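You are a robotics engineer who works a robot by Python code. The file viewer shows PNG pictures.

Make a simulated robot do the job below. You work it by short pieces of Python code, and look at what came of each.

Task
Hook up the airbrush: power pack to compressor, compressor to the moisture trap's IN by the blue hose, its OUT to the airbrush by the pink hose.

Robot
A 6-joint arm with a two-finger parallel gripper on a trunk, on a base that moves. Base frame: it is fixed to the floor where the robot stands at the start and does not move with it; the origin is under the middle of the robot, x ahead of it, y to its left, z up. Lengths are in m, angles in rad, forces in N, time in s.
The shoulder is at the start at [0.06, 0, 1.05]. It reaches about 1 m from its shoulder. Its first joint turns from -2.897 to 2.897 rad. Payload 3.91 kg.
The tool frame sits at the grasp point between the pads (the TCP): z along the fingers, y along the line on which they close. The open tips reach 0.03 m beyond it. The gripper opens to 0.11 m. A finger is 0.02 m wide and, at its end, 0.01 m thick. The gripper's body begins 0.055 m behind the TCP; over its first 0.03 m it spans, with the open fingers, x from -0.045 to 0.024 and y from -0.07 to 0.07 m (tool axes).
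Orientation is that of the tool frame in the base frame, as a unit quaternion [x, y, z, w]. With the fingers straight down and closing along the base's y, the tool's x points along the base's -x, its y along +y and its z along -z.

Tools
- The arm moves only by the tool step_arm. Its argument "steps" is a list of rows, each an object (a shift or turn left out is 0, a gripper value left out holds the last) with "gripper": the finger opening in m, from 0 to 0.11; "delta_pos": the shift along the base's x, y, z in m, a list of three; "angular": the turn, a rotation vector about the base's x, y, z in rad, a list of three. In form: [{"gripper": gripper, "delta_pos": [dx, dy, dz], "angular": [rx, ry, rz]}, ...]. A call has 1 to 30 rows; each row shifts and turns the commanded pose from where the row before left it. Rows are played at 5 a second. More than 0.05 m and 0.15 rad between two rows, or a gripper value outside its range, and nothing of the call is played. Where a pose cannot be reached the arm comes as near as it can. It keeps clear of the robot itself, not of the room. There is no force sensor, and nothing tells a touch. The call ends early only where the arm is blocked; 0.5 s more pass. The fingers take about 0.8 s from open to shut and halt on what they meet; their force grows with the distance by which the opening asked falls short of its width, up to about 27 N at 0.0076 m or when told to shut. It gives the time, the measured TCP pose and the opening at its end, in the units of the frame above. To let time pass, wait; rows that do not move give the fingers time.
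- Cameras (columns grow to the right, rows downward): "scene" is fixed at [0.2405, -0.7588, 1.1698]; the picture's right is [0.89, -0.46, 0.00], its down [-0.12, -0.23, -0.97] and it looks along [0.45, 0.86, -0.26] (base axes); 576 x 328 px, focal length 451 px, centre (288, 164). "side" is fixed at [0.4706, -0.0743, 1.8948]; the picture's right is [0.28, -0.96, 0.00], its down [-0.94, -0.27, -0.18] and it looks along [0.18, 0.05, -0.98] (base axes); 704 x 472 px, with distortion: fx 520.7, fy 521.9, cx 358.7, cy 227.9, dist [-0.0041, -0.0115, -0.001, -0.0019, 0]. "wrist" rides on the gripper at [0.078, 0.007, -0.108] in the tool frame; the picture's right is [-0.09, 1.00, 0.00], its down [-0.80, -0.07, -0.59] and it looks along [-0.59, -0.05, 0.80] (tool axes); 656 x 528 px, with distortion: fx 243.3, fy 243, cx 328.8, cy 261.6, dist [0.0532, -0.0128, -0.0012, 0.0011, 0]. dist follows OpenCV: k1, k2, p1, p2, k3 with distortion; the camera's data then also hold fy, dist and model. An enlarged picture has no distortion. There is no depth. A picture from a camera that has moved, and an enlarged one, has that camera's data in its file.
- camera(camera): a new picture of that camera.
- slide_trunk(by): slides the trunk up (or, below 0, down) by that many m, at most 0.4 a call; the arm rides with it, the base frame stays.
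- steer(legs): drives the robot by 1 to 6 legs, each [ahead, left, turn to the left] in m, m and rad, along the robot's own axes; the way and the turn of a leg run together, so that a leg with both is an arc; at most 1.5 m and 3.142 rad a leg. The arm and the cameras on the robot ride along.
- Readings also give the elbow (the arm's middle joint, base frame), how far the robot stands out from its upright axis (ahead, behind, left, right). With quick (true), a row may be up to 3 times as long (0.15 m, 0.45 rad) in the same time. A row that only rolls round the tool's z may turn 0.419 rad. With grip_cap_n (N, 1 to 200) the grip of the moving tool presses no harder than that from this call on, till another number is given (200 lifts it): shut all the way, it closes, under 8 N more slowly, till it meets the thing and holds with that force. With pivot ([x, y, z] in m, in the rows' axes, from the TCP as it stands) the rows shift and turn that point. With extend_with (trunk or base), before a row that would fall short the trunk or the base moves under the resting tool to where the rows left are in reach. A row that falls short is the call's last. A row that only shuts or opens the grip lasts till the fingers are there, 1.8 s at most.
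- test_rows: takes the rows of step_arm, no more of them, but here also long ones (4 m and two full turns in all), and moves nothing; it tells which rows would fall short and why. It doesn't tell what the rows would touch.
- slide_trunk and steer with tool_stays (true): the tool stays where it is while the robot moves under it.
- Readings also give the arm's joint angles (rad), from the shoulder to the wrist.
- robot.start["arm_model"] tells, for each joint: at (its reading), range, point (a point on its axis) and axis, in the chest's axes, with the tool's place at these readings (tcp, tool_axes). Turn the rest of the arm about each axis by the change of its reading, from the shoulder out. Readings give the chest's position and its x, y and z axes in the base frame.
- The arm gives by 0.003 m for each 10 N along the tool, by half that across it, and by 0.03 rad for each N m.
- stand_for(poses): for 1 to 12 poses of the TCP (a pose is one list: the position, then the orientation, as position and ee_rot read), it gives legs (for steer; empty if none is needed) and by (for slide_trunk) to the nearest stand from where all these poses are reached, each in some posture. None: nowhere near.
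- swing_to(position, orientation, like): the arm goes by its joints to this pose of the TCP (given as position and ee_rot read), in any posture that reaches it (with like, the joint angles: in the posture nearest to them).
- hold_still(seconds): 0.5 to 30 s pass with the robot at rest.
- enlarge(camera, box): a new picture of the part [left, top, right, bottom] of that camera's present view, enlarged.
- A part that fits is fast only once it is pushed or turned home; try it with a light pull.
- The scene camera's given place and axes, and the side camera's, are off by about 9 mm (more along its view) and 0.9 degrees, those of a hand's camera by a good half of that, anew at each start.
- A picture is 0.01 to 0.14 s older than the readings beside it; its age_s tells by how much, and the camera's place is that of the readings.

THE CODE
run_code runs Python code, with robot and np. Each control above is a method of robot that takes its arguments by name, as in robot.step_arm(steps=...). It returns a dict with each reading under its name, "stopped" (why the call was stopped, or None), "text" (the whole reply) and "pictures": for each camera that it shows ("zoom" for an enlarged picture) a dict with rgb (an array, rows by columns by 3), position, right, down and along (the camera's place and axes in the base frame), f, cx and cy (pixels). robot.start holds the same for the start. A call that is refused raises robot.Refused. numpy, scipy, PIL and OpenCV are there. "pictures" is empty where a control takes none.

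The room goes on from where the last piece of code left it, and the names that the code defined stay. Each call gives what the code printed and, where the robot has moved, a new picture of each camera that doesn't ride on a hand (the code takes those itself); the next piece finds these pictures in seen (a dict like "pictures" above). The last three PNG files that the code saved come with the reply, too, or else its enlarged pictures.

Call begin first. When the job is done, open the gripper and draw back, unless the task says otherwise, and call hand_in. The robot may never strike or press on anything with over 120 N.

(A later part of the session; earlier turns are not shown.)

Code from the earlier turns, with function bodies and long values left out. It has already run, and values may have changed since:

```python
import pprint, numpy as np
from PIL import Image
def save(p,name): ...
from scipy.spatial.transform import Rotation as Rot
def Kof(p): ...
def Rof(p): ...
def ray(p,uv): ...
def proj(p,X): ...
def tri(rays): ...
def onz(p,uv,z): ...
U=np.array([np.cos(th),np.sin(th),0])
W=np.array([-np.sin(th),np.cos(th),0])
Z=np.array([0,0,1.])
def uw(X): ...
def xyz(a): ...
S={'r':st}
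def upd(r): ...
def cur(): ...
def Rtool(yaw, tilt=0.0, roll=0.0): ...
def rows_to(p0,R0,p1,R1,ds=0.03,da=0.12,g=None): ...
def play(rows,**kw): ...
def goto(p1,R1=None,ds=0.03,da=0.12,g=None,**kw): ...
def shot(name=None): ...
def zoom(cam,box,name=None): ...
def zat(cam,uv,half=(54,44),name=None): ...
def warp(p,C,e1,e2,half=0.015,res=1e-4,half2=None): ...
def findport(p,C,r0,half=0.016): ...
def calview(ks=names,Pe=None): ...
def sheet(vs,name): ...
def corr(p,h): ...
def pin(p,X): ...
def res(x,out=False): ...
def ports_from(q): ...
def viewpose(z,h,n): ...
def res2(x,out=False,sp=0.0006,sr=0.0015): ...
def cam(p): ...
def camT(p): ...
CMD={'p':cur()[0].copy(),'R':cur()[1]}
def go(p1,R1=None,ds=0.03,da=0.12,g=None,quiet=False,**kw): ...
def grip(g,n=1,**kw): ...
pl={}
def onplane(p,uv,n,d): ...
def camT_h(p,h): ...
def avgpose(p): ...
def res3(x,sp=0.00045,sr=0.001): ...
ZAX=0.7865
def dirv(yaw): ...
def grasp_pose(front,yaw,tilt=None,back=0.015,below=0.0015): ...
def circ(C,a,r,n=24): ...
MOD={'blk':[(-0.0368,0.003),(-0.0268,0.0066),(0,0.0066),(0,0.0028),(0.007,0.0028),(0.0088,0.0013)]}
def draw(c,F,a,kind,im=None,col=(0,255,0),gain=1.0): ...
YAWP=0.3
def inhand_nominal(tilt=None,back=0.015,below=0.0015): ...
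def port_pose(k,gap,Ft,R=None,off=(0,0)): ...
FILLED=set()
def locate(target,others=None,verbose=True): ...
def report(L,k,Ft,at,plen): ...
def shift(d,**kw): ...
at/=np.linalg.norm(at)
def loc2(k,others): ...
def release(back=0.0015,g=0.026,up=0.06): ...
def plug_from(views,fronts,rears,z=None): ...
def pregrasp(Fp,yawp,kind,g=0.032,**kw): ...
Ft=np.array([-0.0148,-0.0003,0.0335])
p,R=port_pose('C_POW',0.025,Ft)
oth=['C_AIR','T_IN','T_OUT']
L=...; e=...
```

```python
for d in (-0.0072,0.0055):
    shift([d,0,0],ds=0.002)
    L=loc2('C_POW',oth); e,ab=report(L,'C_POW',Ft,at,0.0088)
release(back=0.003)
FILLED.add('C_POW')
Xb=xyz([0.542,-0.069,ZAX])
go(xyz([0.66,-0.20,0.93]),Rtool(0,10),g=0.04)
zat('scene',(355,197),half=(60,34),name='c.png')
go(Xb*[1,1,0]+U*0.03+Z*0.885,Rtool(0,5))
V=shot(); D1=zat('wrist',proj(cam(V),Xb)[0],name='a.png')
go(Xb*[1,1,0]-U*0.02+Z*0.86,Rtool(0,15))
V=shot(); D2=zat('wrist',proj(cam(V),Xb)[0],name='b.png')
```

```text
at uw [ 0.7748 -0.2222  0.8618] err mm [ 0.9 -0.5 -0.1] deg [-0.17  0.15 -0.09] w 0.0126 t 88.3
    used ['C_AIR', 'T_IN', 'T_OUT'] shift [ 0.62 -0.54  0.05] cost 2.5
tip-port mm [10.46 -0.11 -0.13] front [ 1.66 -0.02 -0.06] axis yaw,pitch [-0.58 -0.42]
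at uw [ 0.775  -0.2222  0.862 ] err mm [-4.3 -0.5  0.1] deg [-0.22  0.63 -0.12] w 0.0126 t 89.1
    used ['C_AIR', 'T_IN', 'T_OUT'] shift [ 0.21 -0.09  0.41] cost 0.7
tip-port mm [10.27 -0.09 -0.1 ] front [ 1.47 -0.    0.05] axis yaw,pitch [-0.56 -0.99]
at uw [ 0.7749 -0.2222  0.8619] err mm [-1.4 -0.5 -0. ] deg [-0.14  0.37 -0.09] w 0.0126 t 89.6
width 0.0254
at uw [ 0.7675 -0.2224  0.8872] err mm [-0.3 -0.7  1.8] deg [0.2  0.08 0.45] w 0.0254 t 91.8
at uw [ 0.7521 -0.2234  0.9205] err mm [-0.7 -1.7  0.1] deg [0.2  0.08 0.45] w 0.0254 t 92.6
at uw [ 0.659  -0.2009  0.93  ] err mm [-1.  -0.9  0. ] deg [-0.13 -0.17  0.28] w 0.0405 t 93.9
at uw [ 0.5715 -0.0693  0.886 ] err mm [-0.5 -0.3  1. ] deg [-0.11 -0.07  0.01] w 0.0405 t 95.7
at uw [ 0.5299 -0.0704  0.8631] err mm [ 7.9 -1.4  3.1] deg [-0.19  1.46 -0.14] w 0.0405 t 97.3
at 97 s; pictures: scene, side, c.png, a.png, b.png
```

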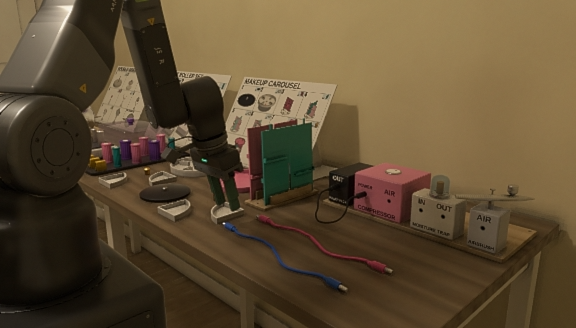

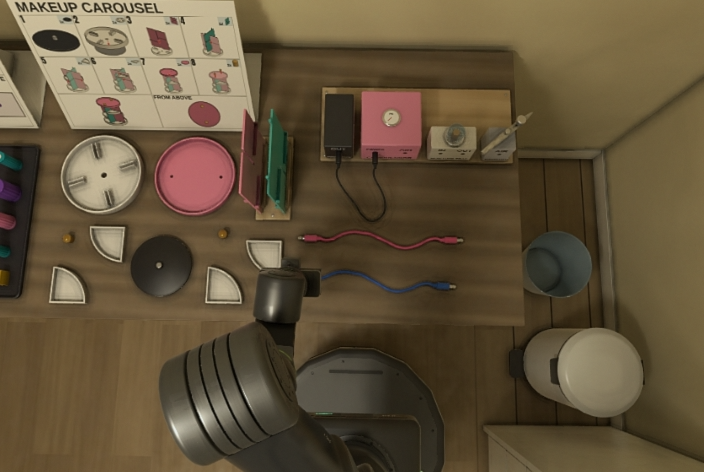

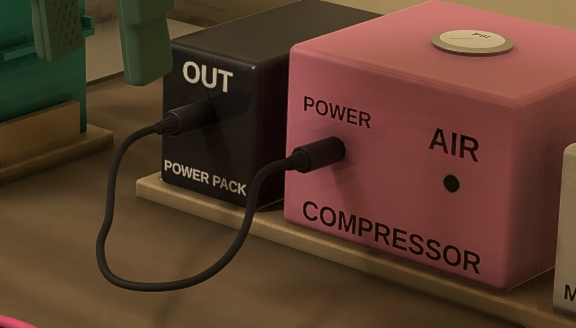

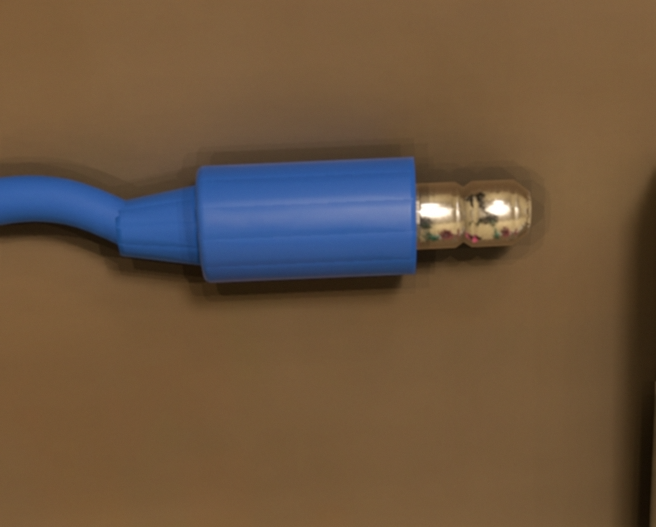

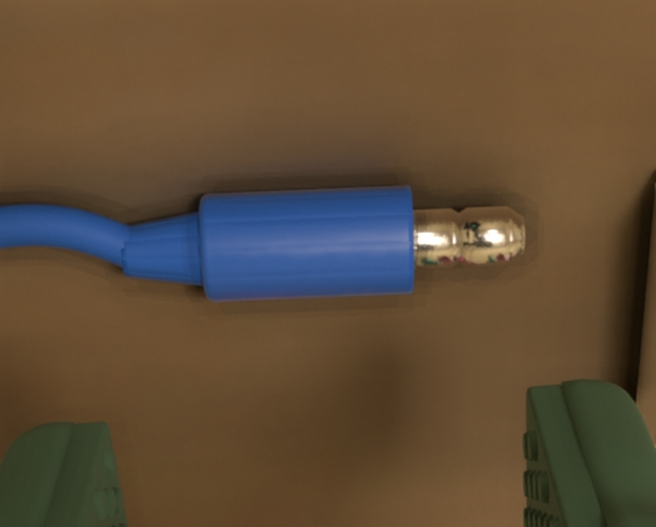

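```python
print(S['r']['text'])
Fp,yawp=plug_from([D1,D2],[(416,215),(413,239)],[(200,224),(203,247)],z=0.787)
c=cam(D2); 
for uv in [(526,234),(124,251)]: print(uw(onz(c,uv,0.787)))
dep=(Rof(c)@(Fp-c['position']))[2]; print('dia',107/c['f']*dep,'pin',57/c['f']*dep)
print(uw(onz(c,(650,300),0.795)),uw(onz(c,(640,380),0.78)))
```

```text
t: 97.3
position: [0.5296, 0.0729, 0.8631]
ee_rot: [-0.132, 0.984, 0.014, 0.117]
width: 0.0405
joint angles: [-0.449, 0.719, 0.0, 2.145, -1.026, 0.122, 1.457]
elbow: [0.3786, 0.0149, 1.4058]
out of reach, approached as far as the arm can: row 2 (row 2: the arm can't take that pose from this posture; short by 0.007 m and 0.017 rad)
joints allow a turn about the tool's z of: [1.745, -4.712]
trunk travel left (down, up): [-0.465, 0.075]
robot x, y, heading: [0.1416, -0.1625, 0.269]
stands out: [0.469, 0.28, 0.28, 0.28]
chest position: [0.138, -0.1596, 1.0492]
chest axes: [[0.9642, 0.265, -0.0009], [-0.265, 0.9642, -0.0005], [0.0007, 0.0007, 1.0]]
front tri [ 0.5369 -0.0582  0.79  ] [0.0002, 0.0002]
rear tri [ 0.5356 -0.0841  0.7897] [0.0001, 0.0001]
[ 0.5376 -0.058   0.787 ] len 0.0263 yaw 86.9
[ 0.5388 -0.0583  0.787 ] len 0.0263 yaw 86.7
[ 0.5395 -0.0442  0.787 ]
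[ 0.5369 -0.0944  0.787 ]
dia 0.013343440421580945 pin 0.007108187888131905
[ 0.5452 -0.0297  0.795 ] [ 0.5695 -0.0266  0.78  ]
at 97 s; pictures: none, as the robot has not moved
```

```python
c=cam(shot()); CMD['p'],CMD['R']=c['T'].copy(),c['Rt']
go(xyz([0.56,-0.085,0.89]),Rtool(0,3)); print(S['r']['joint angles'])
MOD['hose']=[(-0.0362,0.0036),(-0.0262,0.0067),(-0.0003,0.0067),(0.012,0.0036),(0.014,0.002)]
Fp=xyz([0.5378,-0.0581,0.787]); yawp=86.8
gp,gR,B=pregrasp(Fp,yawp,'hose')
```

```text
at uw [ 0.5293 -0.0705  0.8635] err mm [-30.7  14.5 -26.5] deg [ -0.22 -10.65  -0.01] w 0.0405 t 97.8
[-0.45, 0.714, 0.0, 2.142, -0.993, 0.126, 1.428]
would fall short: row 1, 2, 3, 4, 5, 6 (row 1: the arm can't take that pose from this posture; short by 0.003 m and 0.157 rad; another posture of the arm reaches the last pose; with extend_with the robot looks for a place from which the rows are in reach)
Traceback (most recent call last):
  File "code33", line 5, in <module>
    gp,gR,B=pregrasp(Fp,yawp,'hose')
            ~~~~~~~~^^^^^^^^^^^^^^^^
  File "code26", line 16, in pregrasp
    if 'every row' not in t: raise Exception('reach')
                             ^^^^^^^^^^^^^^^^^^^^^^^^
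Exception: reach
at 98 s; pictures: scene, side
```

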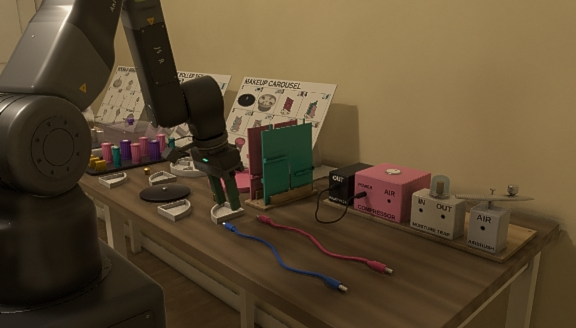

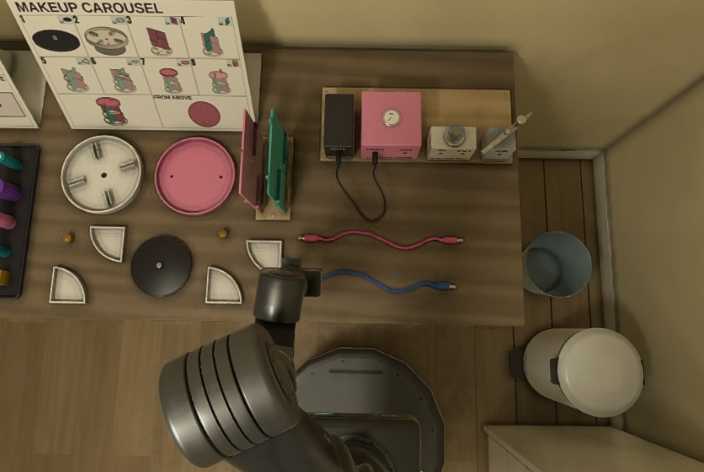

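```python
print(S['r']['text'])
def resync():
    c=cam(shot()); CMD['p'],CMD['R']=c['T'].copy(),c['Rt']
resync()
def test(p1,R1,ds,da):
    rows=rows_to(CMD['p'],CMD['R'],p1,R1,ds,da)
    t=robot.test_rows(steps=rows[:30])['text']; print(len(rows),t); return 'every row' in t
test(xyz([0.56,-0.085,0.89]),Rtool(0,3),0.005,0.015)
test(CMD['p']+U*0.06+Z*0.02,CMD['R'],0.005,0.015)
test(CMD['p']+Z*0.06,CMD['R'],0.005,0.015)
```

```text
t: 97.8
position: [0.529, 0.0726, 0.8635]
ee_rot: [-0.133, 0.984, 0.014, 0.118]
width: 0.0405
joint angles: [-0.45, 0.714, 0.0, 2.142, -0.993, 0.126, 1.428]
elbow: [0.3771, 0.0176, 1.4086]
out of reach, approached as far as the arm can: row 1 (row 1: the arm can't take that pose from this posture; short by 0.02 m and 0.087 rad)
joints allow a turn about the tool's z of: [1.745, -4.538]
trunk travel left (down, up): [-0.465, 0.075]
robot x, y, heading: [0.1416, -0.1625, 0.269]
stands out: [0.469, 0.28, 0.28, 0.28]
chest position: [0.1379, -0.1596, 1.0492]
chest axes: [[0.9642, 0.265, -0.0008], [-0.265, 0.9642, -0.0006], [0.0006, 0.0008, 1.0]]
13 every row is in reach
13 every row is in reach
13 every row is in reach
at 98 s; pictures: scene, side
```

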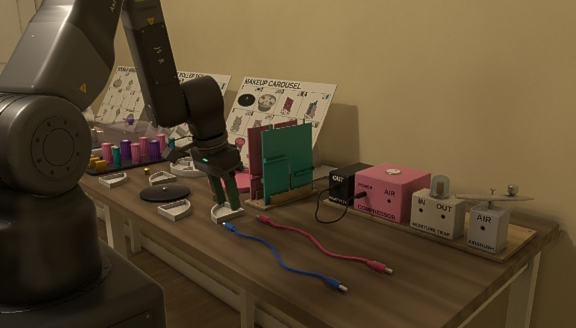

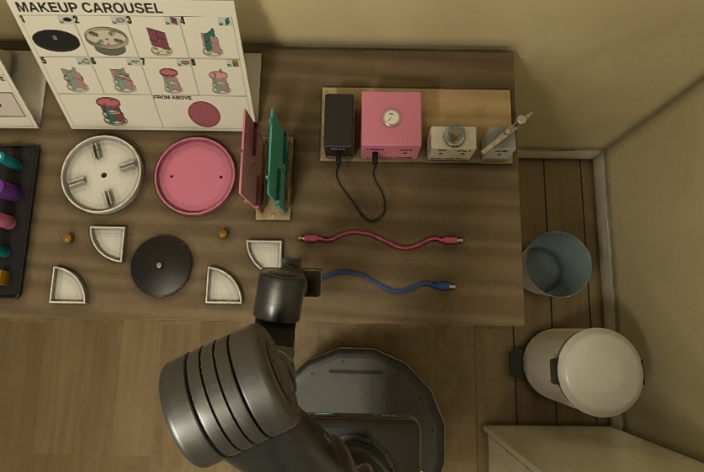

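```python
def go(p1,R1=None,ds=0.03,da=0.12,g=None,quiet=False,**kw):
    if R1 is None: R1=CMD['R']
    p1=np.asarray(p1,float)
    rows=rows_to(CMD['p'],CMD['R'],p1,R1,ds,da,g)
    for i in range(0,len(rows),30):
        ch=rows[i:i+30]
        t=robot.test_rows(steps=ch)['text']
        if 'every row' not in t:
            if i: resync()
            raise Exception(t)
        r=upd(robot.step_arm(steps=ch,**kw))
        if r.get('stopped') or 'out of reach' in r['text']:
            print(r['text']); resync(); raise Exception('fell short')
    p,R=cur(); CMD['p'],CMD['R']=p1.copy(),R1
    if not quiet: print('at uw',uw(p),'err mm',np.round((uw(p)-uw(p1))*1000,1),'deg',np.round(np.degrees(uw((R*R1.inv()).as_rotvec())),2),'w',r['width'],'j',r['joint angles'][4:])
    return r
go(xyz([0.56,-0.085,0.89]),Rtool(0,3),ds=0.005,da=0.015)
go(xyz([0.55,-0.09,0.89]),Rtool(45,3),da=0.1)
gp,gR,B=pregrasp(Fp,yawp,'hose')
```

```text
at uw [ 0.5588 -0.0852  0.8905] err mm [-1.2 -0.2  0.5] deg [0.32 0.3  0.12] w 0.0405 j [-0.021, 0.583, 0.428]
at uw [ 0.5493 -0.09    0.8895] err mm [-0.7 -0.  -0.5] deg [0.26 0.25 0.59] w 0.0405 j [0.047, 0.585, -0.445]
every row is in reach
at uw [ 0.535  -0.0843  0.8633] err mm [-1.4 -1.  -0.4] deg [-0.22  0.23  0.28] w 0.0319 j [0.625, 0.59, -1.808]
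at uw [ 0.5359 -0.083   0.8203] err mm [-0.5  0.3 -1.4] deg [-0.13  0.32  0.14] w 0.0319 j [0.714, 0.522, -1.916]
T err [ 0.0615  0.2482 -1.2192] [-0.2111  0.1922  0.1262]
[-0.229, 0.841, 0.0, 1.794, 0.714, 0.522, -1.916]
at 106 s; pictures: scene, side, a.png
```

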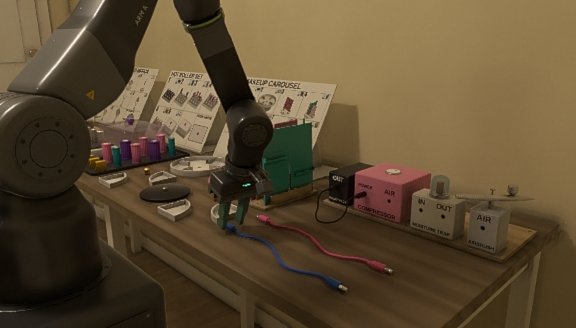

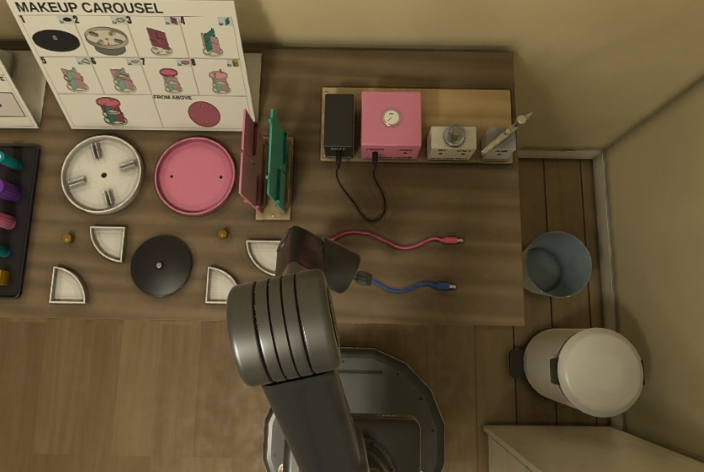

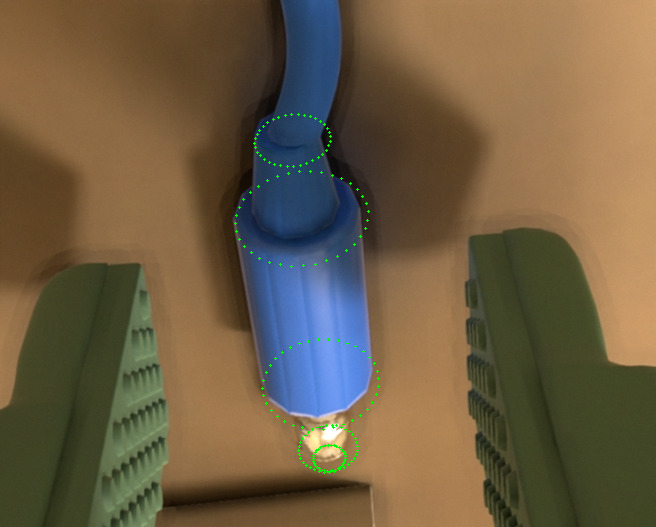

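```python
go(gp+xyz([0.0003,-0.0003,0.0002]),gR,ds=0.005)
B0=zat('wrist',(333,235)); c=cam(B0); print(c['Rt'].inv().apply(Fp-c['T']),c['Rt'].inv().apply(dirv(yawp)))
grip(0.0)
B1=zat('wrist',(333,235)); c=cam(B1); print(c['Rt'].inv().apply(Fp-c['T']),c['Rt'].inv().apply(dirv(yawp)))
Ft=np.array([-0.0146,-0.0002,0.0337]); at=np.array([-0.9397,0,0.342])
Image.fromarray(draw(camT(B1),Ft,at,'hose',gain=1.3)).save('a.png')
go(CMD['p']+Z*0.075-W*0.015,ds=0.012)
B2=zat('wrist',(333,235))
Image.fromarray(draw(camT(B2),Ft,at,'hose',gain=1.3)).save('b.png')
```

```text
at uw [ 0.5354 -0.0827  0.8149] err mm [-1.3  0.9  1. ] deg [-0.22  0.26  0.12] w 0.0319 j [0.733, 0.51, -1.939]
[-0.014  -0.0011  0.0341] [-0.9407 -0.0009  0.3393]
width 0.0116
[-0.0138  0.0003  0.0347] [-0.9412 -0.0105  0.3377]
at uw [ 0.536  -0.0988  0.8888] err mm [-0.7 -0.2 -0.1] deg [-0.21  0.33  0.63] w 0.0116 j [0.569, 0.656, -1.78]
at 110 s; pictures: scene, side, a.png, b.png
```

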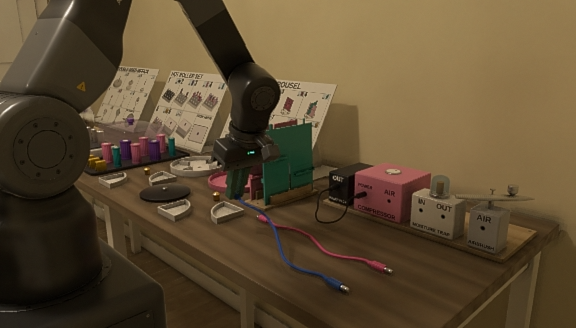

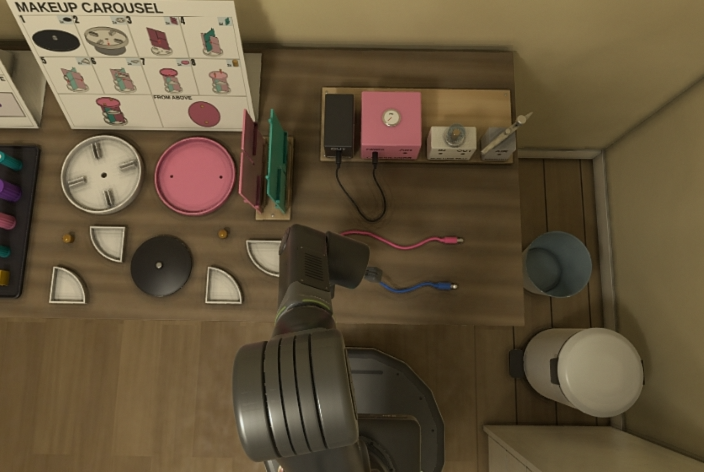

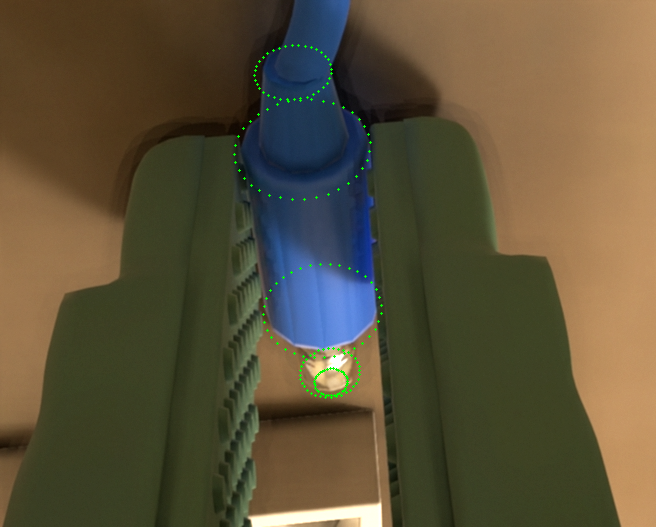

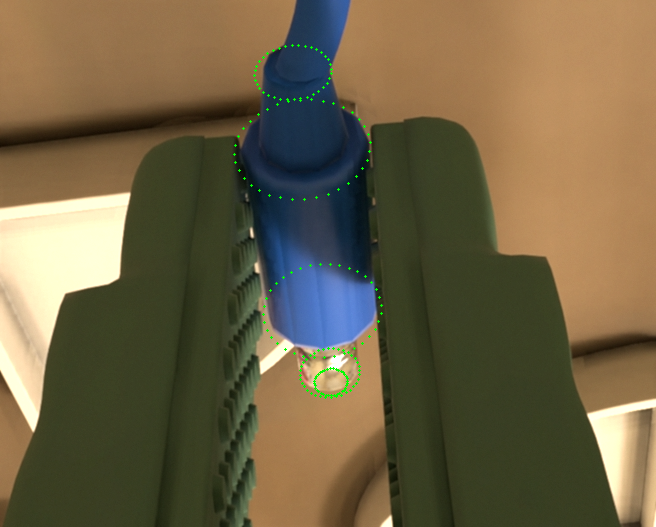

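```python
MOD['hose']=[(-0.0362,0.0033),(-0.0262,0.0062),(-0.0004,0.0062),(0.012,0.0036),(0.014,0.002)]
Ft=np.array([-0.0143,-0.0003,0.0343]); at=np.array([-0.939,-0.004,0.344]); at/=np.linalg.norm(at)
go(xyz([0.61,-0.17,0.892]),Rtool(58,20),ds=0.012,da=0.07)
go(xyz([0.675,-0.245,0.888]),Rtool(25,20),ds=0.012,da=0.07)
p,R=port_pose('C_AIR',0.06,Ft)
go(p+Z*0.008,R,ds=0.01,da=0.07)
p,R=port_pose('C_AIR',0.03,Ft)
go(p,R,ds=0.01)
L=locate('C_AIR'); e,ab=report(L,'C_AIR',Ft,at,0.014)
shift([-0.007-e[0],-e[1],-e[2]],ds=0.006)
L=locate('C_AIR'); e,ab=report(L,'C_AIR',Ft,at,0.014)
Image.fromarray(draw(camT(L['z']),Ft,at,'hose',gain=1.3)).save('a.png')
save(L['full'],'b.png')
zat('scene',(365,205),half=(60,34),name='c.png');
```

```text
at uw [ 0.6094 -0.1699  0.8918] err mm [-0.6  0.1 -0.2] deg [-0.13  0.16  0.61] w 0.0116 j [0.524, 0.595, -1.396]
at uw [ 0.6741 -0.246   0.8889] err mm [-0.9 -1.   0.9] deg [-0.23  0.29  0.57] w 0.0116 j [0.346, 0.482, -0.778]
at uw [ 0.7149 -0.2888  0.8698] err mm [-0.  -1.2 -0.9] deg [-0.25  0.25  0.48] w 0.0116 j [0.054, 0.393, -0.124]
at uw [ 0.7456 -0.2881  0.8622] err mm [ 0.6 -0.7 -0.5] deg [-0.48  0.28  0.44] w 0.0116 j [0.045, 0.436, -0.112]
    C_AIR [ 0.   -0.5  -0.53] 1.05 4.05 0.65 True
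    T_IN [-0.   -0.53 -0.57] 0.98 4.05 0.63 True
    T_OUT [ 0.   -0.58 -0.6 ] 1.04 4.03 0.64 True
    A_AIR [-0.   -0.53 -0.62] 0.76 4.05 0.61 True
    shift [-0.    0.5   0.48] cost 1.6
tip-port mm [-15.52  -0.19  -0.04] front [-29.52  -0.26   0.07] axis yaw,pitch [ 0.27 -0.44]
at uw [ 0.7534 -0.2883  0.8611] err mm [-0.  -1.1 -1.6] deg [-0.48  0.28  0.44] w 0.0116 j [0.044, 0.452, -0.11]
    C_AIR [ 0.   -0.26 -1.2 ] 0.97 4.11 1.0 True
    T_IN [-0.   -0.69 -1.41] 0.97 4.08 0.67 True
    T_OUT [-0.   -1.06 -1.56] 1.03 4.04 0.62 True
    A_AIR [ 0.   -1.73 -1.77] 0.72 4.09 0.64 True
    shift [0.73 0.19 0.62] cost 6.6
tip-port mm [-6.82 -0.43 -1.01] front [-20.82  -0.48  -0.91] axis yaw,pitch [ 0.21 -0.42]
at 118 s; pictures: scene, side, a.png, b.png, c.png
```

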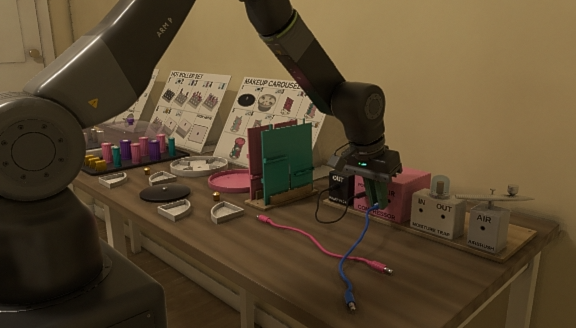

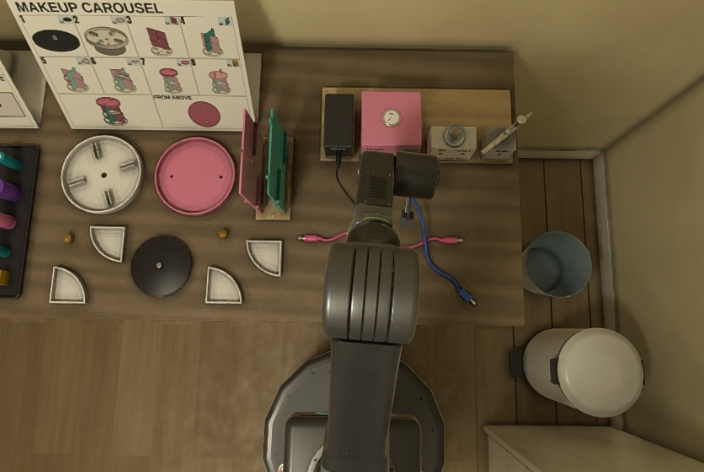

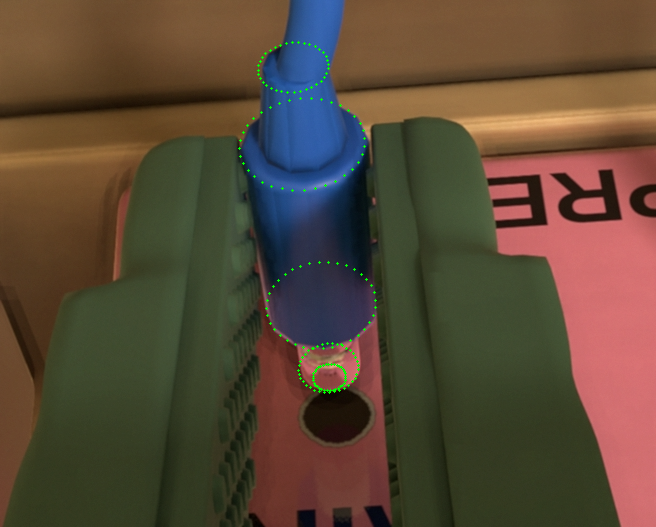

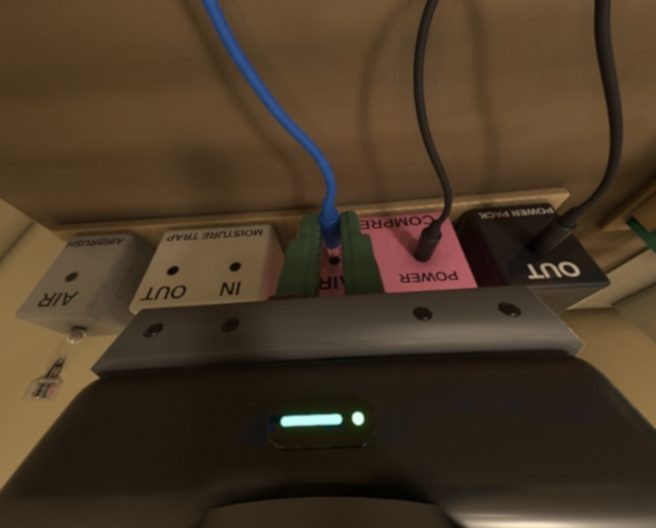

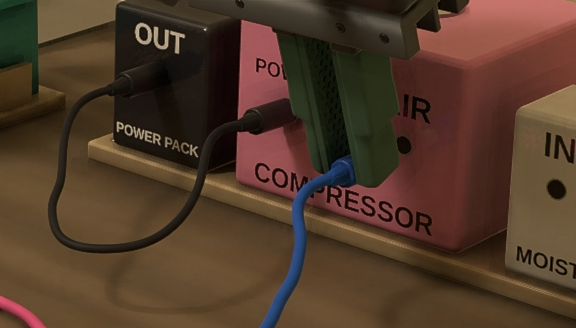

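```python
oth=['T_IN','T_OUT','A_AIR']
shift([0.003,0.0004,0.0009],ds=0.002)
L=loc2('C_AIR',oth); e,ab=report(L,'C_AIR',Ft,at,0.014)
shift([0.001,-e[1]*0.7,-e[2]*0.7],ds=0.002)
for d in (0.006,0.004,0.004,0.003):
    shift([d,0,0],ds=0.0015)
    L=loc2('C_AIR',oth); e,ab=report(L,'C_AIR',Ft,at,0.014)
Image.fromarray(draw(camT(L['z']),Ft,at,'hose',gain=1.3)).save('a.png')
```

```text
at uw [ 0.7566 -0.2869  0.8641] err mm [ 0.2 -0.2  0.5] deg [-0.36  0.27  0.46] w 0.0116 j [0.042, 0.459, -0.106]
    used ['T_IN', 'T_OUT', 'A_AIR'] shift [ 0.31 -0.56  0.02] cost 1.9
tip-port mm [-3.81  0.23  1.08] front [-17.81   0.18   1.14] axis yaw,pitch [ 0.18 -0.26]
at uw [ 0.7571 -0.2876  0.8623] err mm [-0.3 -0.7 -0.6] deg [-0.36  0.27  0.46] w 0.0116 j [0.042, 0.461, -0.106]
at uw [ 0.7627 -0.2883  0.8633] err mm [-0.7 -1.4  0.4] deg [0.04 0.57 0.4 ] w 0.0116 j [0.051, 0.485, -0.113]
    used ['T_IN', 'T_OUT', 'A_AIR'] shift [0.28 0.46 0.49] cost 3.1
tip-port mm [ 2.42 -0.04  0.1 ] front [-11.58  -0.09   0.31] axis yaw,pitch [ 0.19 -0.86]
at uw [ 0.7654 -0.2873  0.8639] err mm [-2.  -0.4  1. ] deg [-0.06  0.82  0.5 ] w 0.0116 j [0.051, 0.499, -0.113]
    used ['T_IN', 'T_OUT'] shift [ 0.08 -0.07 -0.36] cost 0.8
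tip-port mm [4.9  0.02 0.1 ] front [-9.1  -0.05  0.33] axis yaw,pitch [ 0.28 -0.95]
at uw [ 0.7687 -0.2876  0.8628] err mm [-2.7 -0.7 -0.1] deg [0.04 0.57 0.4 ] w 0.0116 j [0.052, 0.496, -0.113]
    used ['T_IN', 'T_OUT'] shift [ 0.12 -0.43  0.19] cost 0.9
tip-port mm [ 8.53 -0.    0.06] front [-5.47 -0.07  0.22] axis yaw,pitch [ 0.27 -0.67]
at uw [ 0.7711 -0.2882  0.8625] err mm [-3.3 -1.4 -0.4] deg [-0.02  0.81  0.28] w 0.0116 j [0.047, 0.51, -0.105]
    used ['T_IN', 'T_OUT'] shift [0.5  0.57 0.36] cost 2.4
tip-port mm [ 9.85 -0.23 -0.1 ] front [-4.14 -0.26  0.17] axis yaw,pitch [ 0.11 -1.09]
at 123 s; pictures: scene, side, a.png
```

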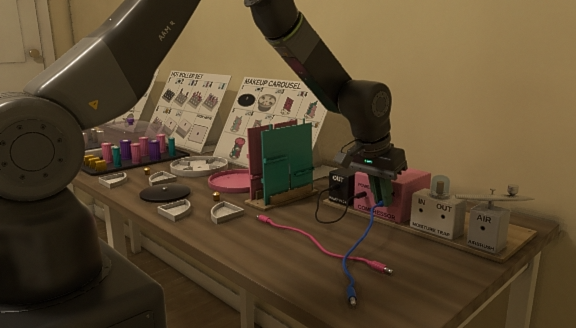

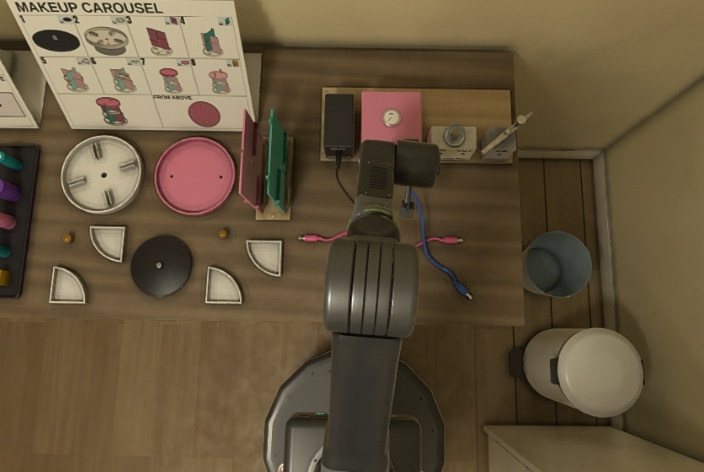

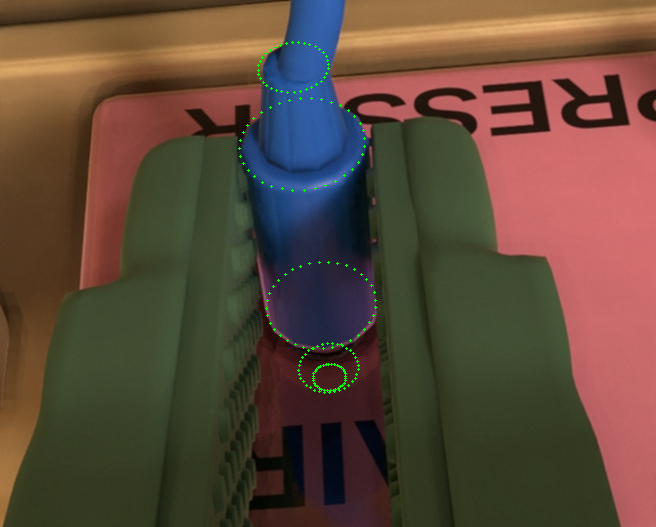

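```python
def pitchup(deg,Ft,d=(0,0,0)):
    F=CMD['p']+CMD['R'].apply(Ft)+dirv(YAWP)*d[0]+dirv(YAWP+90)*d[1]+Z*d[2]
    R=Rot.from_rotvec(-dirv(YAWP+90)*np.radians(deg))*CMD['R']
    return go(F-R.apply(Ft),R,ds=0.0015)
pitchup(0.6,Ft,(0.003,0,0))
L=loc2('C_AIR',oth); e,ab=report(L,'C_AIR',Ft,at,0.014)
for d in (0.003,0.002):
    shift([d,0,0],ds=0.0015)
    L=loc2('C_AIR',oth); e,ab=report(L,'C_AIR',Ft,at,0.014)
Image.fromarray(draw(camT(L['z']),Ft,at,'hose',gain=1.3)).save('a.png')
```

```text
at uw [ 0.774  -0.2873  0.8636] err mm [-3.1 -0.4  1. ] deg [0.15 1.05 0.31] w 0.0116 j [0.052, 0.501, -0.11]
    used ['T_IN', 'T_OUT'] shift [ 0.05 -0.03  0.07] cost 0.1
tip-port mm [13.76 -0.16 -0.02] front [-0.24 -0.18  0.1 ] axis yaw,pitch [ 0.08 -0.52]
at uw [ 0.7742 -0.2875  0.8624] err mm [-5.9 -0.7 -0.2] deg [0.15 1.05 0.31] w 0.0116 j [0.051, 0.506, -0.108]
    used ['T_IN', 'T_OUT'] shift [ 0.56 -0.09  0.36] cost 1.7
tip-port mm [14.41 -0.03  0.02] front [ 0.41 -0.04  0.18] axis yaw,pitch [ 0.03 -0.62]
at uw [ 0.7743 -0.2876  0.8625] err mm [-7.8 -0.8 -0.1] deg [0.22 1.38 0.21] w 0.0116 j [0.051, 0.517, -0.108]
    used ['T_IN', 'T_OUT'] shift [1.09 0.18 0.7 ] cost 5.7
tip-port mm [14.5  -0.05 -0.09] front [ 0.5  -0.05  0.12] axis yaw,pitch [ 0.02 -0.84]
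at 125 s; pictures: scene, side, a.png
```

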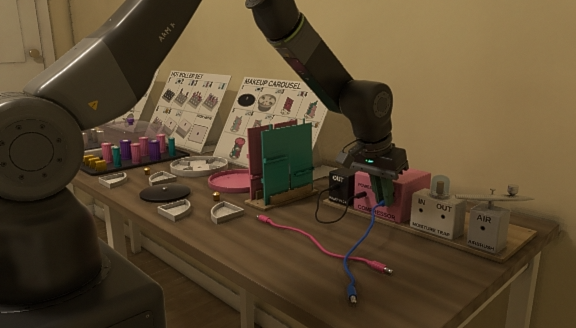

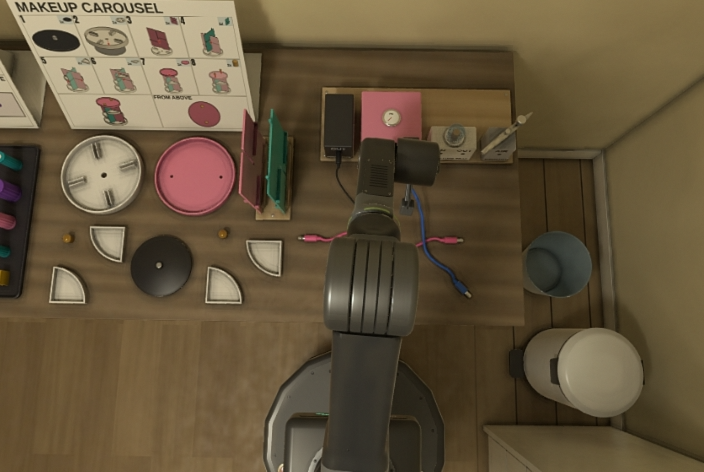

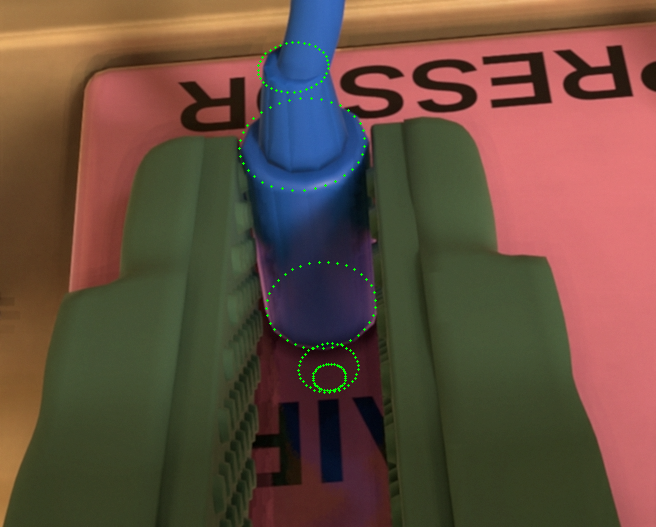

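```python
for d in (-0.008,-0.003,0.007):
    shift([d,0,0],ds=0.002)
    L=loc2('C_AIR',oth); e,ab=report(L,'C_AIR',Ft,at,0.014)
release(back=0.003)
FILLED.add('C_AIR')
go(xyz([0.66,-0.33,0.93]),Rtool(0,5),g=0.04)
zat('scene',(372,200),half=(48,27),name='c.png')
zat('side',(390,160),half=(58,39),name='b.png')
V=shot('a.png')
```

```text
at uw [ 0.774  -0.2874  0.8621] err mm [-0.2 -0.6 -0.5] deg [-0.02  0.59  0.29] w 0.0116 j [0.052, 0.49, -0.11]
    used ['T_IN', 'T_OUT'] shift [0.64 0.22 0.56] cost 2.6
tip-port mm [14.65 -0.18 -0.05] front [ 0.65 -0.19 -0.06] axis yaw,pitch [0.04 0.04]
at uw [ 0.7738 -0.2871  0.8632] err mm [ 2.7 -0.3  0.6] deg [0.05 0.13 0.19] w 0.0116 j [0.051, 0.473, -0.106]
    used ['T_IN', 'T_OUT'] shift [ 0.4   0.45 -0.27] cost 1.5
tip-port mm [14.23  0.03  0.16] front [0.23 0.03 0.07] axis yaw,pitch [0.   0.37]
at uw [ 0.7744 -0.2871  0.8637] err mm [-3.8 -0.3  1.1] deg [0.04 0.95 0.17] w 0.0116 j [0.049, 0.501, -0.105]
    used ['T_IN', 'T_OUT'] shift [-0.07  0.03 -0.25] cost 0.3
tip-port mm [14.33  0.    0.05] front [ 0.33 -0.01  0.16] axis yaw,pitch [ 0.04 -0.46]
at uw [ 0.7743 -0.2871  0.8636] err mm [-0.9 -0.3  1. ] deg [-0.08  0.73  0.04] w 0.0116 j [0.047, 0.494, -0.103]
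width 0.026
at uw [ 0.7661 -0.2862  0.8852] err mm [-0.2  0.6 -0.8] deg [0.32 0.43 0.24] w 0.026 j [0.059, 0.513, -0.113]
at uw [ 0.752  -0.2863  0.9207] err mm [ 0.6  0.6 -0.3] deg [0.3  0.32 0.24] w 0.026 j [0.058, 0.555, -0.112]
at uw [ 0.6599 -0.3302  0.9299] err mm [-0.1 -0.2 -0.1] deg [0.16 0.35 0.48] w 0.0397 j [0.021, 0.819, -0.173]
at 132 s; pictures: scene, side, c.png, b.png, a.png
```

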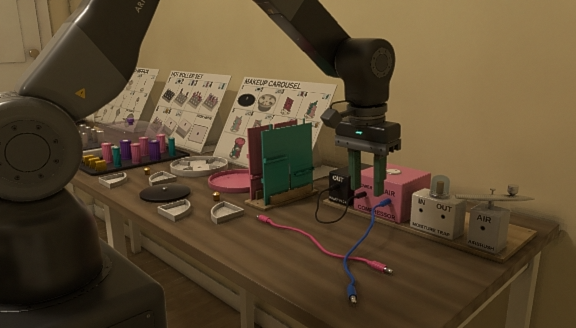

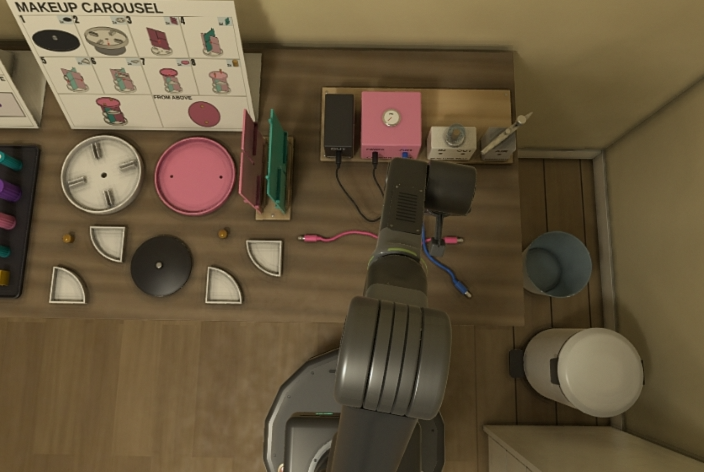

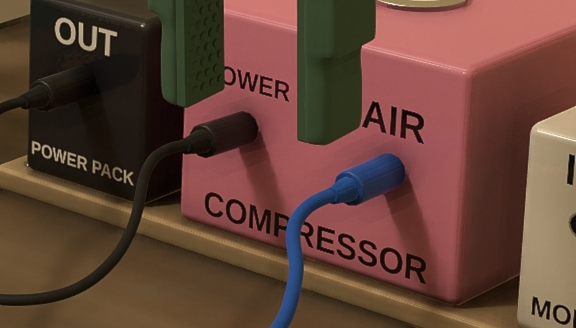

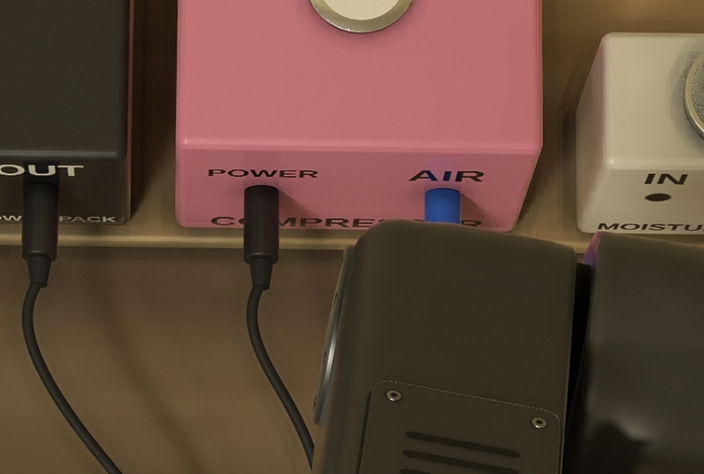

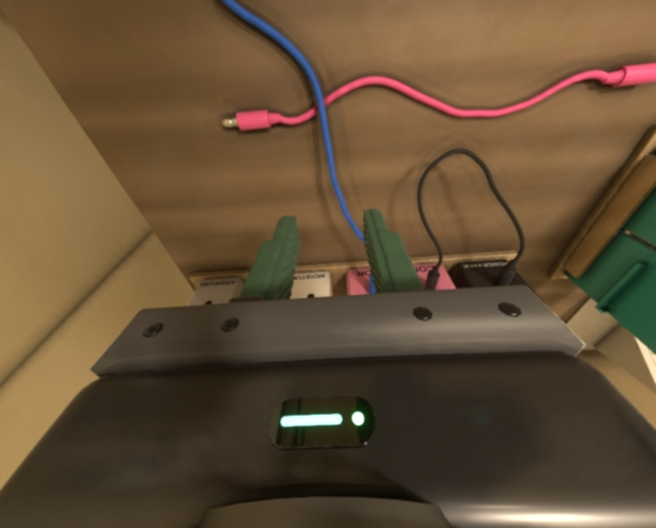

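```python
sdn=seen['side']
a=uw(onz(sdn,(467,294),0.80)); b=uw(onz(sdn,(460,286),0.80)); print(a,b)
Xb=xyz([(a[0]+b[0])/2+0.005,(a[1]+b[1])/2,ZAX])
def look(Xb,yv,names_=('a.png','b.png')):
    go(Xb*[1,1,0]+dirv(yv)*0.03+Z*0.885,Rtool(yv,3),da=0.1)
    V=shot(); D1=zat('wrist',proj(cam(V),Xb)[0],name=names_[0])
    go(Xb*[1,1,0]-dirv(yv)*0.035+Z*0.86,Rtool(yv,8),da=0.05,ds=0.02)
    V=shot(); D2=zat('wrist',proj(cam(V),Xb)[0],name=names_[1])
    return D1,D2
D1,D2=look(Xb,-53)
```

```text
[ 0.5019 -0.4224  0.8   ] [ 0.5184 -0.4081  0.8   ]
at uw [ 0.5349 -0.4399  0.8846] err mm [ 1.7 -0.7 -0.4] deg [0.37 0.27 0.37] w 0.0397 j [-0.038, 0.635, 0.527]
at uw [ 0.4957 -0.3874  0.8603] err mm [ 1.6 -0.2  0.3] deg [0.42 0.15 0.34] w 0.0397 j [-0.222, 0.33, 0.805]
at 136 s; pictures: scene, side, a.png, b.png
```

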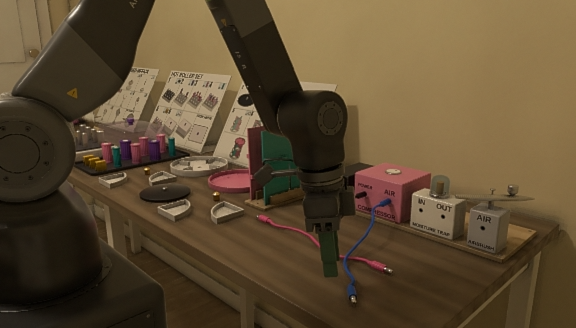

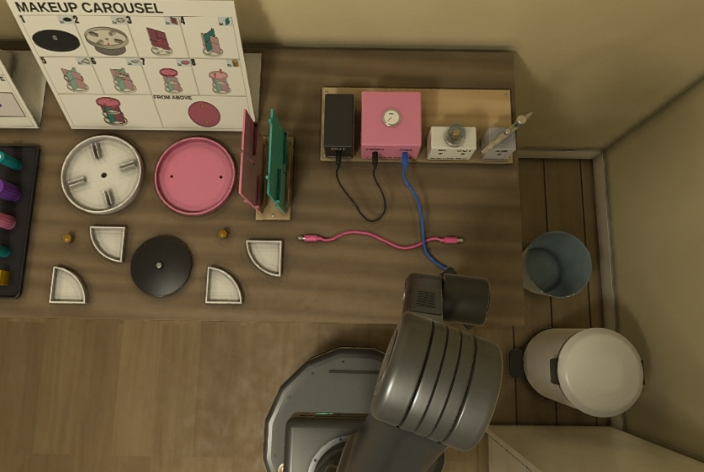

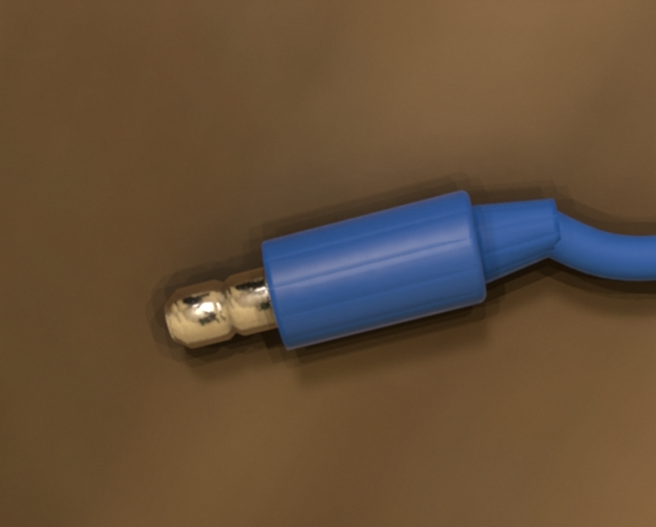

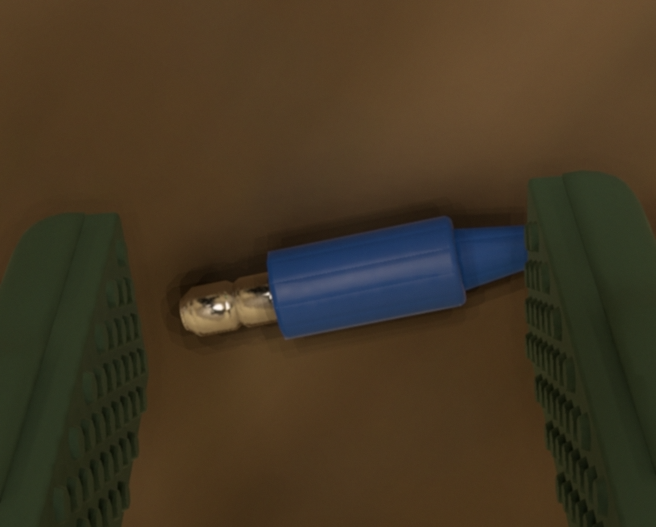

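```python
Fp,yawp=plug_from([D1,D2],[(275,295),(276,295)],[(477,247),(458,261)])
print('tip',uw(tri([ray(cam(D1),(168,321)),ray(cam(D2),(181,313))])[0]))
CMD['p']=CMD['p']+xyz([0.0007,0,0]); CMD['R']=Rot.from_rotvec(xyz(np.radians([0.2,0.25,0.3])))*CMD['R']
go(xyz([0.53,-0.41,0.885]),Rtool(-90,8),da=0.08)
gp,gR,B=pregrasp(Fp,yawp,'hose')
```

```text
front tri [ 0.5105 -0.4218  0.7887] [0.0003, 0.0003]
rear tri [ 0.5289 -0.4038  0.7887] [0.0001, 0.0001]
[ 0.511  -0.4222  0.7865] len 0.0259 yaw -135.4
[ 0.5111 -0.4234  0.7865] len 0.0263 yaw -135.5
tip [ 0.5006 -0.4317  0.7886]
at uw [ 0.53   -0.4084  0.8844] err mm [-0.   1.6 -0.6] deg [ 0.27 -0.25  0.26] w 0.0397 j [-0.241, 0.559, 1.454]
every row is in reach
at uw [ 0.528  -0.4067  0.8641] err mm [-1.1 -1.6  0.9] deg [ 0.01 -0.16  0.06] w 0.0318 j [-0.426, 0.782, 2.463]
at uw [ 0.5279 -0.406   0.8214] err mm [-1.1 -0.9  0.2] deg [ 0.06 -0.26  0.17] w 0.0318 j [-0.475, 0.693, 2.524]
T err [-0.4376 -0.6666  0.1294] [ 0.0101 -0.0932  0.1558]
[0.243, 0.932, 0.0, 1.758, -0.475, 0.693, 2.524]
at 141 s; pictures: scene, side, a.png
```

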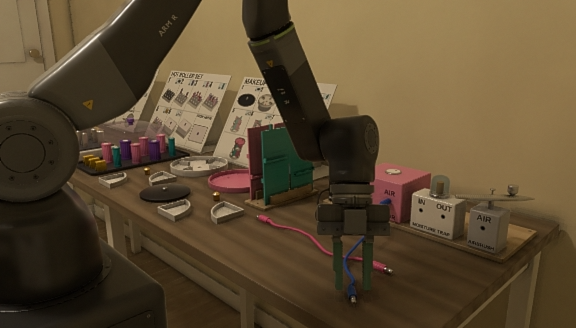

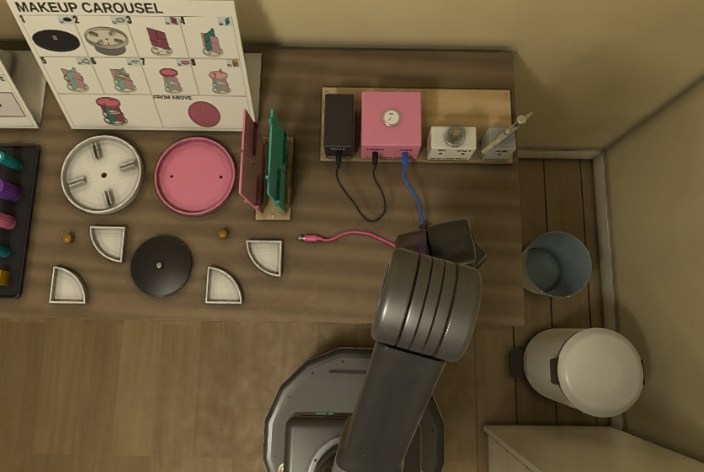

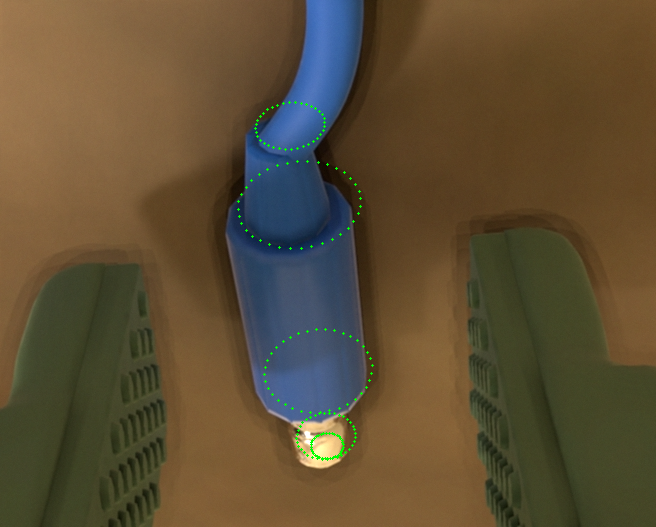

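```python
for n,o in {'front':[(D1,(275,295)),(D2,(276,295)),(B,(310,380))],'rear':[(D1,(477,247)),(D2,(458,261)),(B,(289,216))]}.items():
    X,e=tri([ray(cam(c),uv) for c,uv in o]); pl[n]=X; print(n,uw(X),e)
d=uw(pl['front']-pl['rear']); print(np.degrees(np.arctan2(d[1],d[0])),np.degrees(d[2]/0.026))
Fp=pl['front'].copy(); Fp[2]=0.7872
gp,gR=grasp_pose(Fp,yawp)
go(gp+xyz([0.0004,0.0005,0]),gR,ds=0.005)
B0=zat('wrist',(333,235)); c=cam(B0); print(c['Rt'].inv().apply(pl['front']-c['T']),c['Rt'].inv().apply(dirv(yawp)))
grip(0.0)
B1=zat('wrist',(333,235)); c=cam(B1); print(c['Rt'].inv().apply(pl['front']-c['T']),c['Rt'].inv().apply(dirv(yawp)))
Image.fromarray(draw(camT(B1),Ft,at,'hose',gain=1.3)).save('a.png')
go(CMD['p']+Z*0.06+U*0.01,ds=0.012)
B2=zat('wrist',(333,235))
Image.fromarray(draw(camT(B2),Ft,at,'hose',gain=1.3)).save('b.png')
```

```text
front [ 0.5106 -0.422   0.7881] [0.0003, 0.0004, 0.0002]
rear [ 0.529  -0.4038  0.7883] [0.0001, 0.0002, 0.0002]
-135.31880863343636 -0.4898065327038667
at uw [ 0.5289 -0.4046  0.8136] err mm [-0.2 -0.8 -0.3] deg [ 0.06 -0.26  0.17] w 0.0318 j [-0.482, 0.679, 2.536]
[-0.0146 -0.0007  0.0326] [-0.9403 -0.0042  0.3404]
width 0.0116
[-0.0148 -0.0006  0.0329] [-0.9402 -0.0043  0.3406]
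at uw [ 0.5382 -0.4039  0.8744] err mm [-0.9 -0.1  0.5] deg [ 0.03 -0.16  0.16] w 0.0116 j [-0.403, 0.827, 2.44]
at 144 s; pictures: scene, side, a.png, b.png
```

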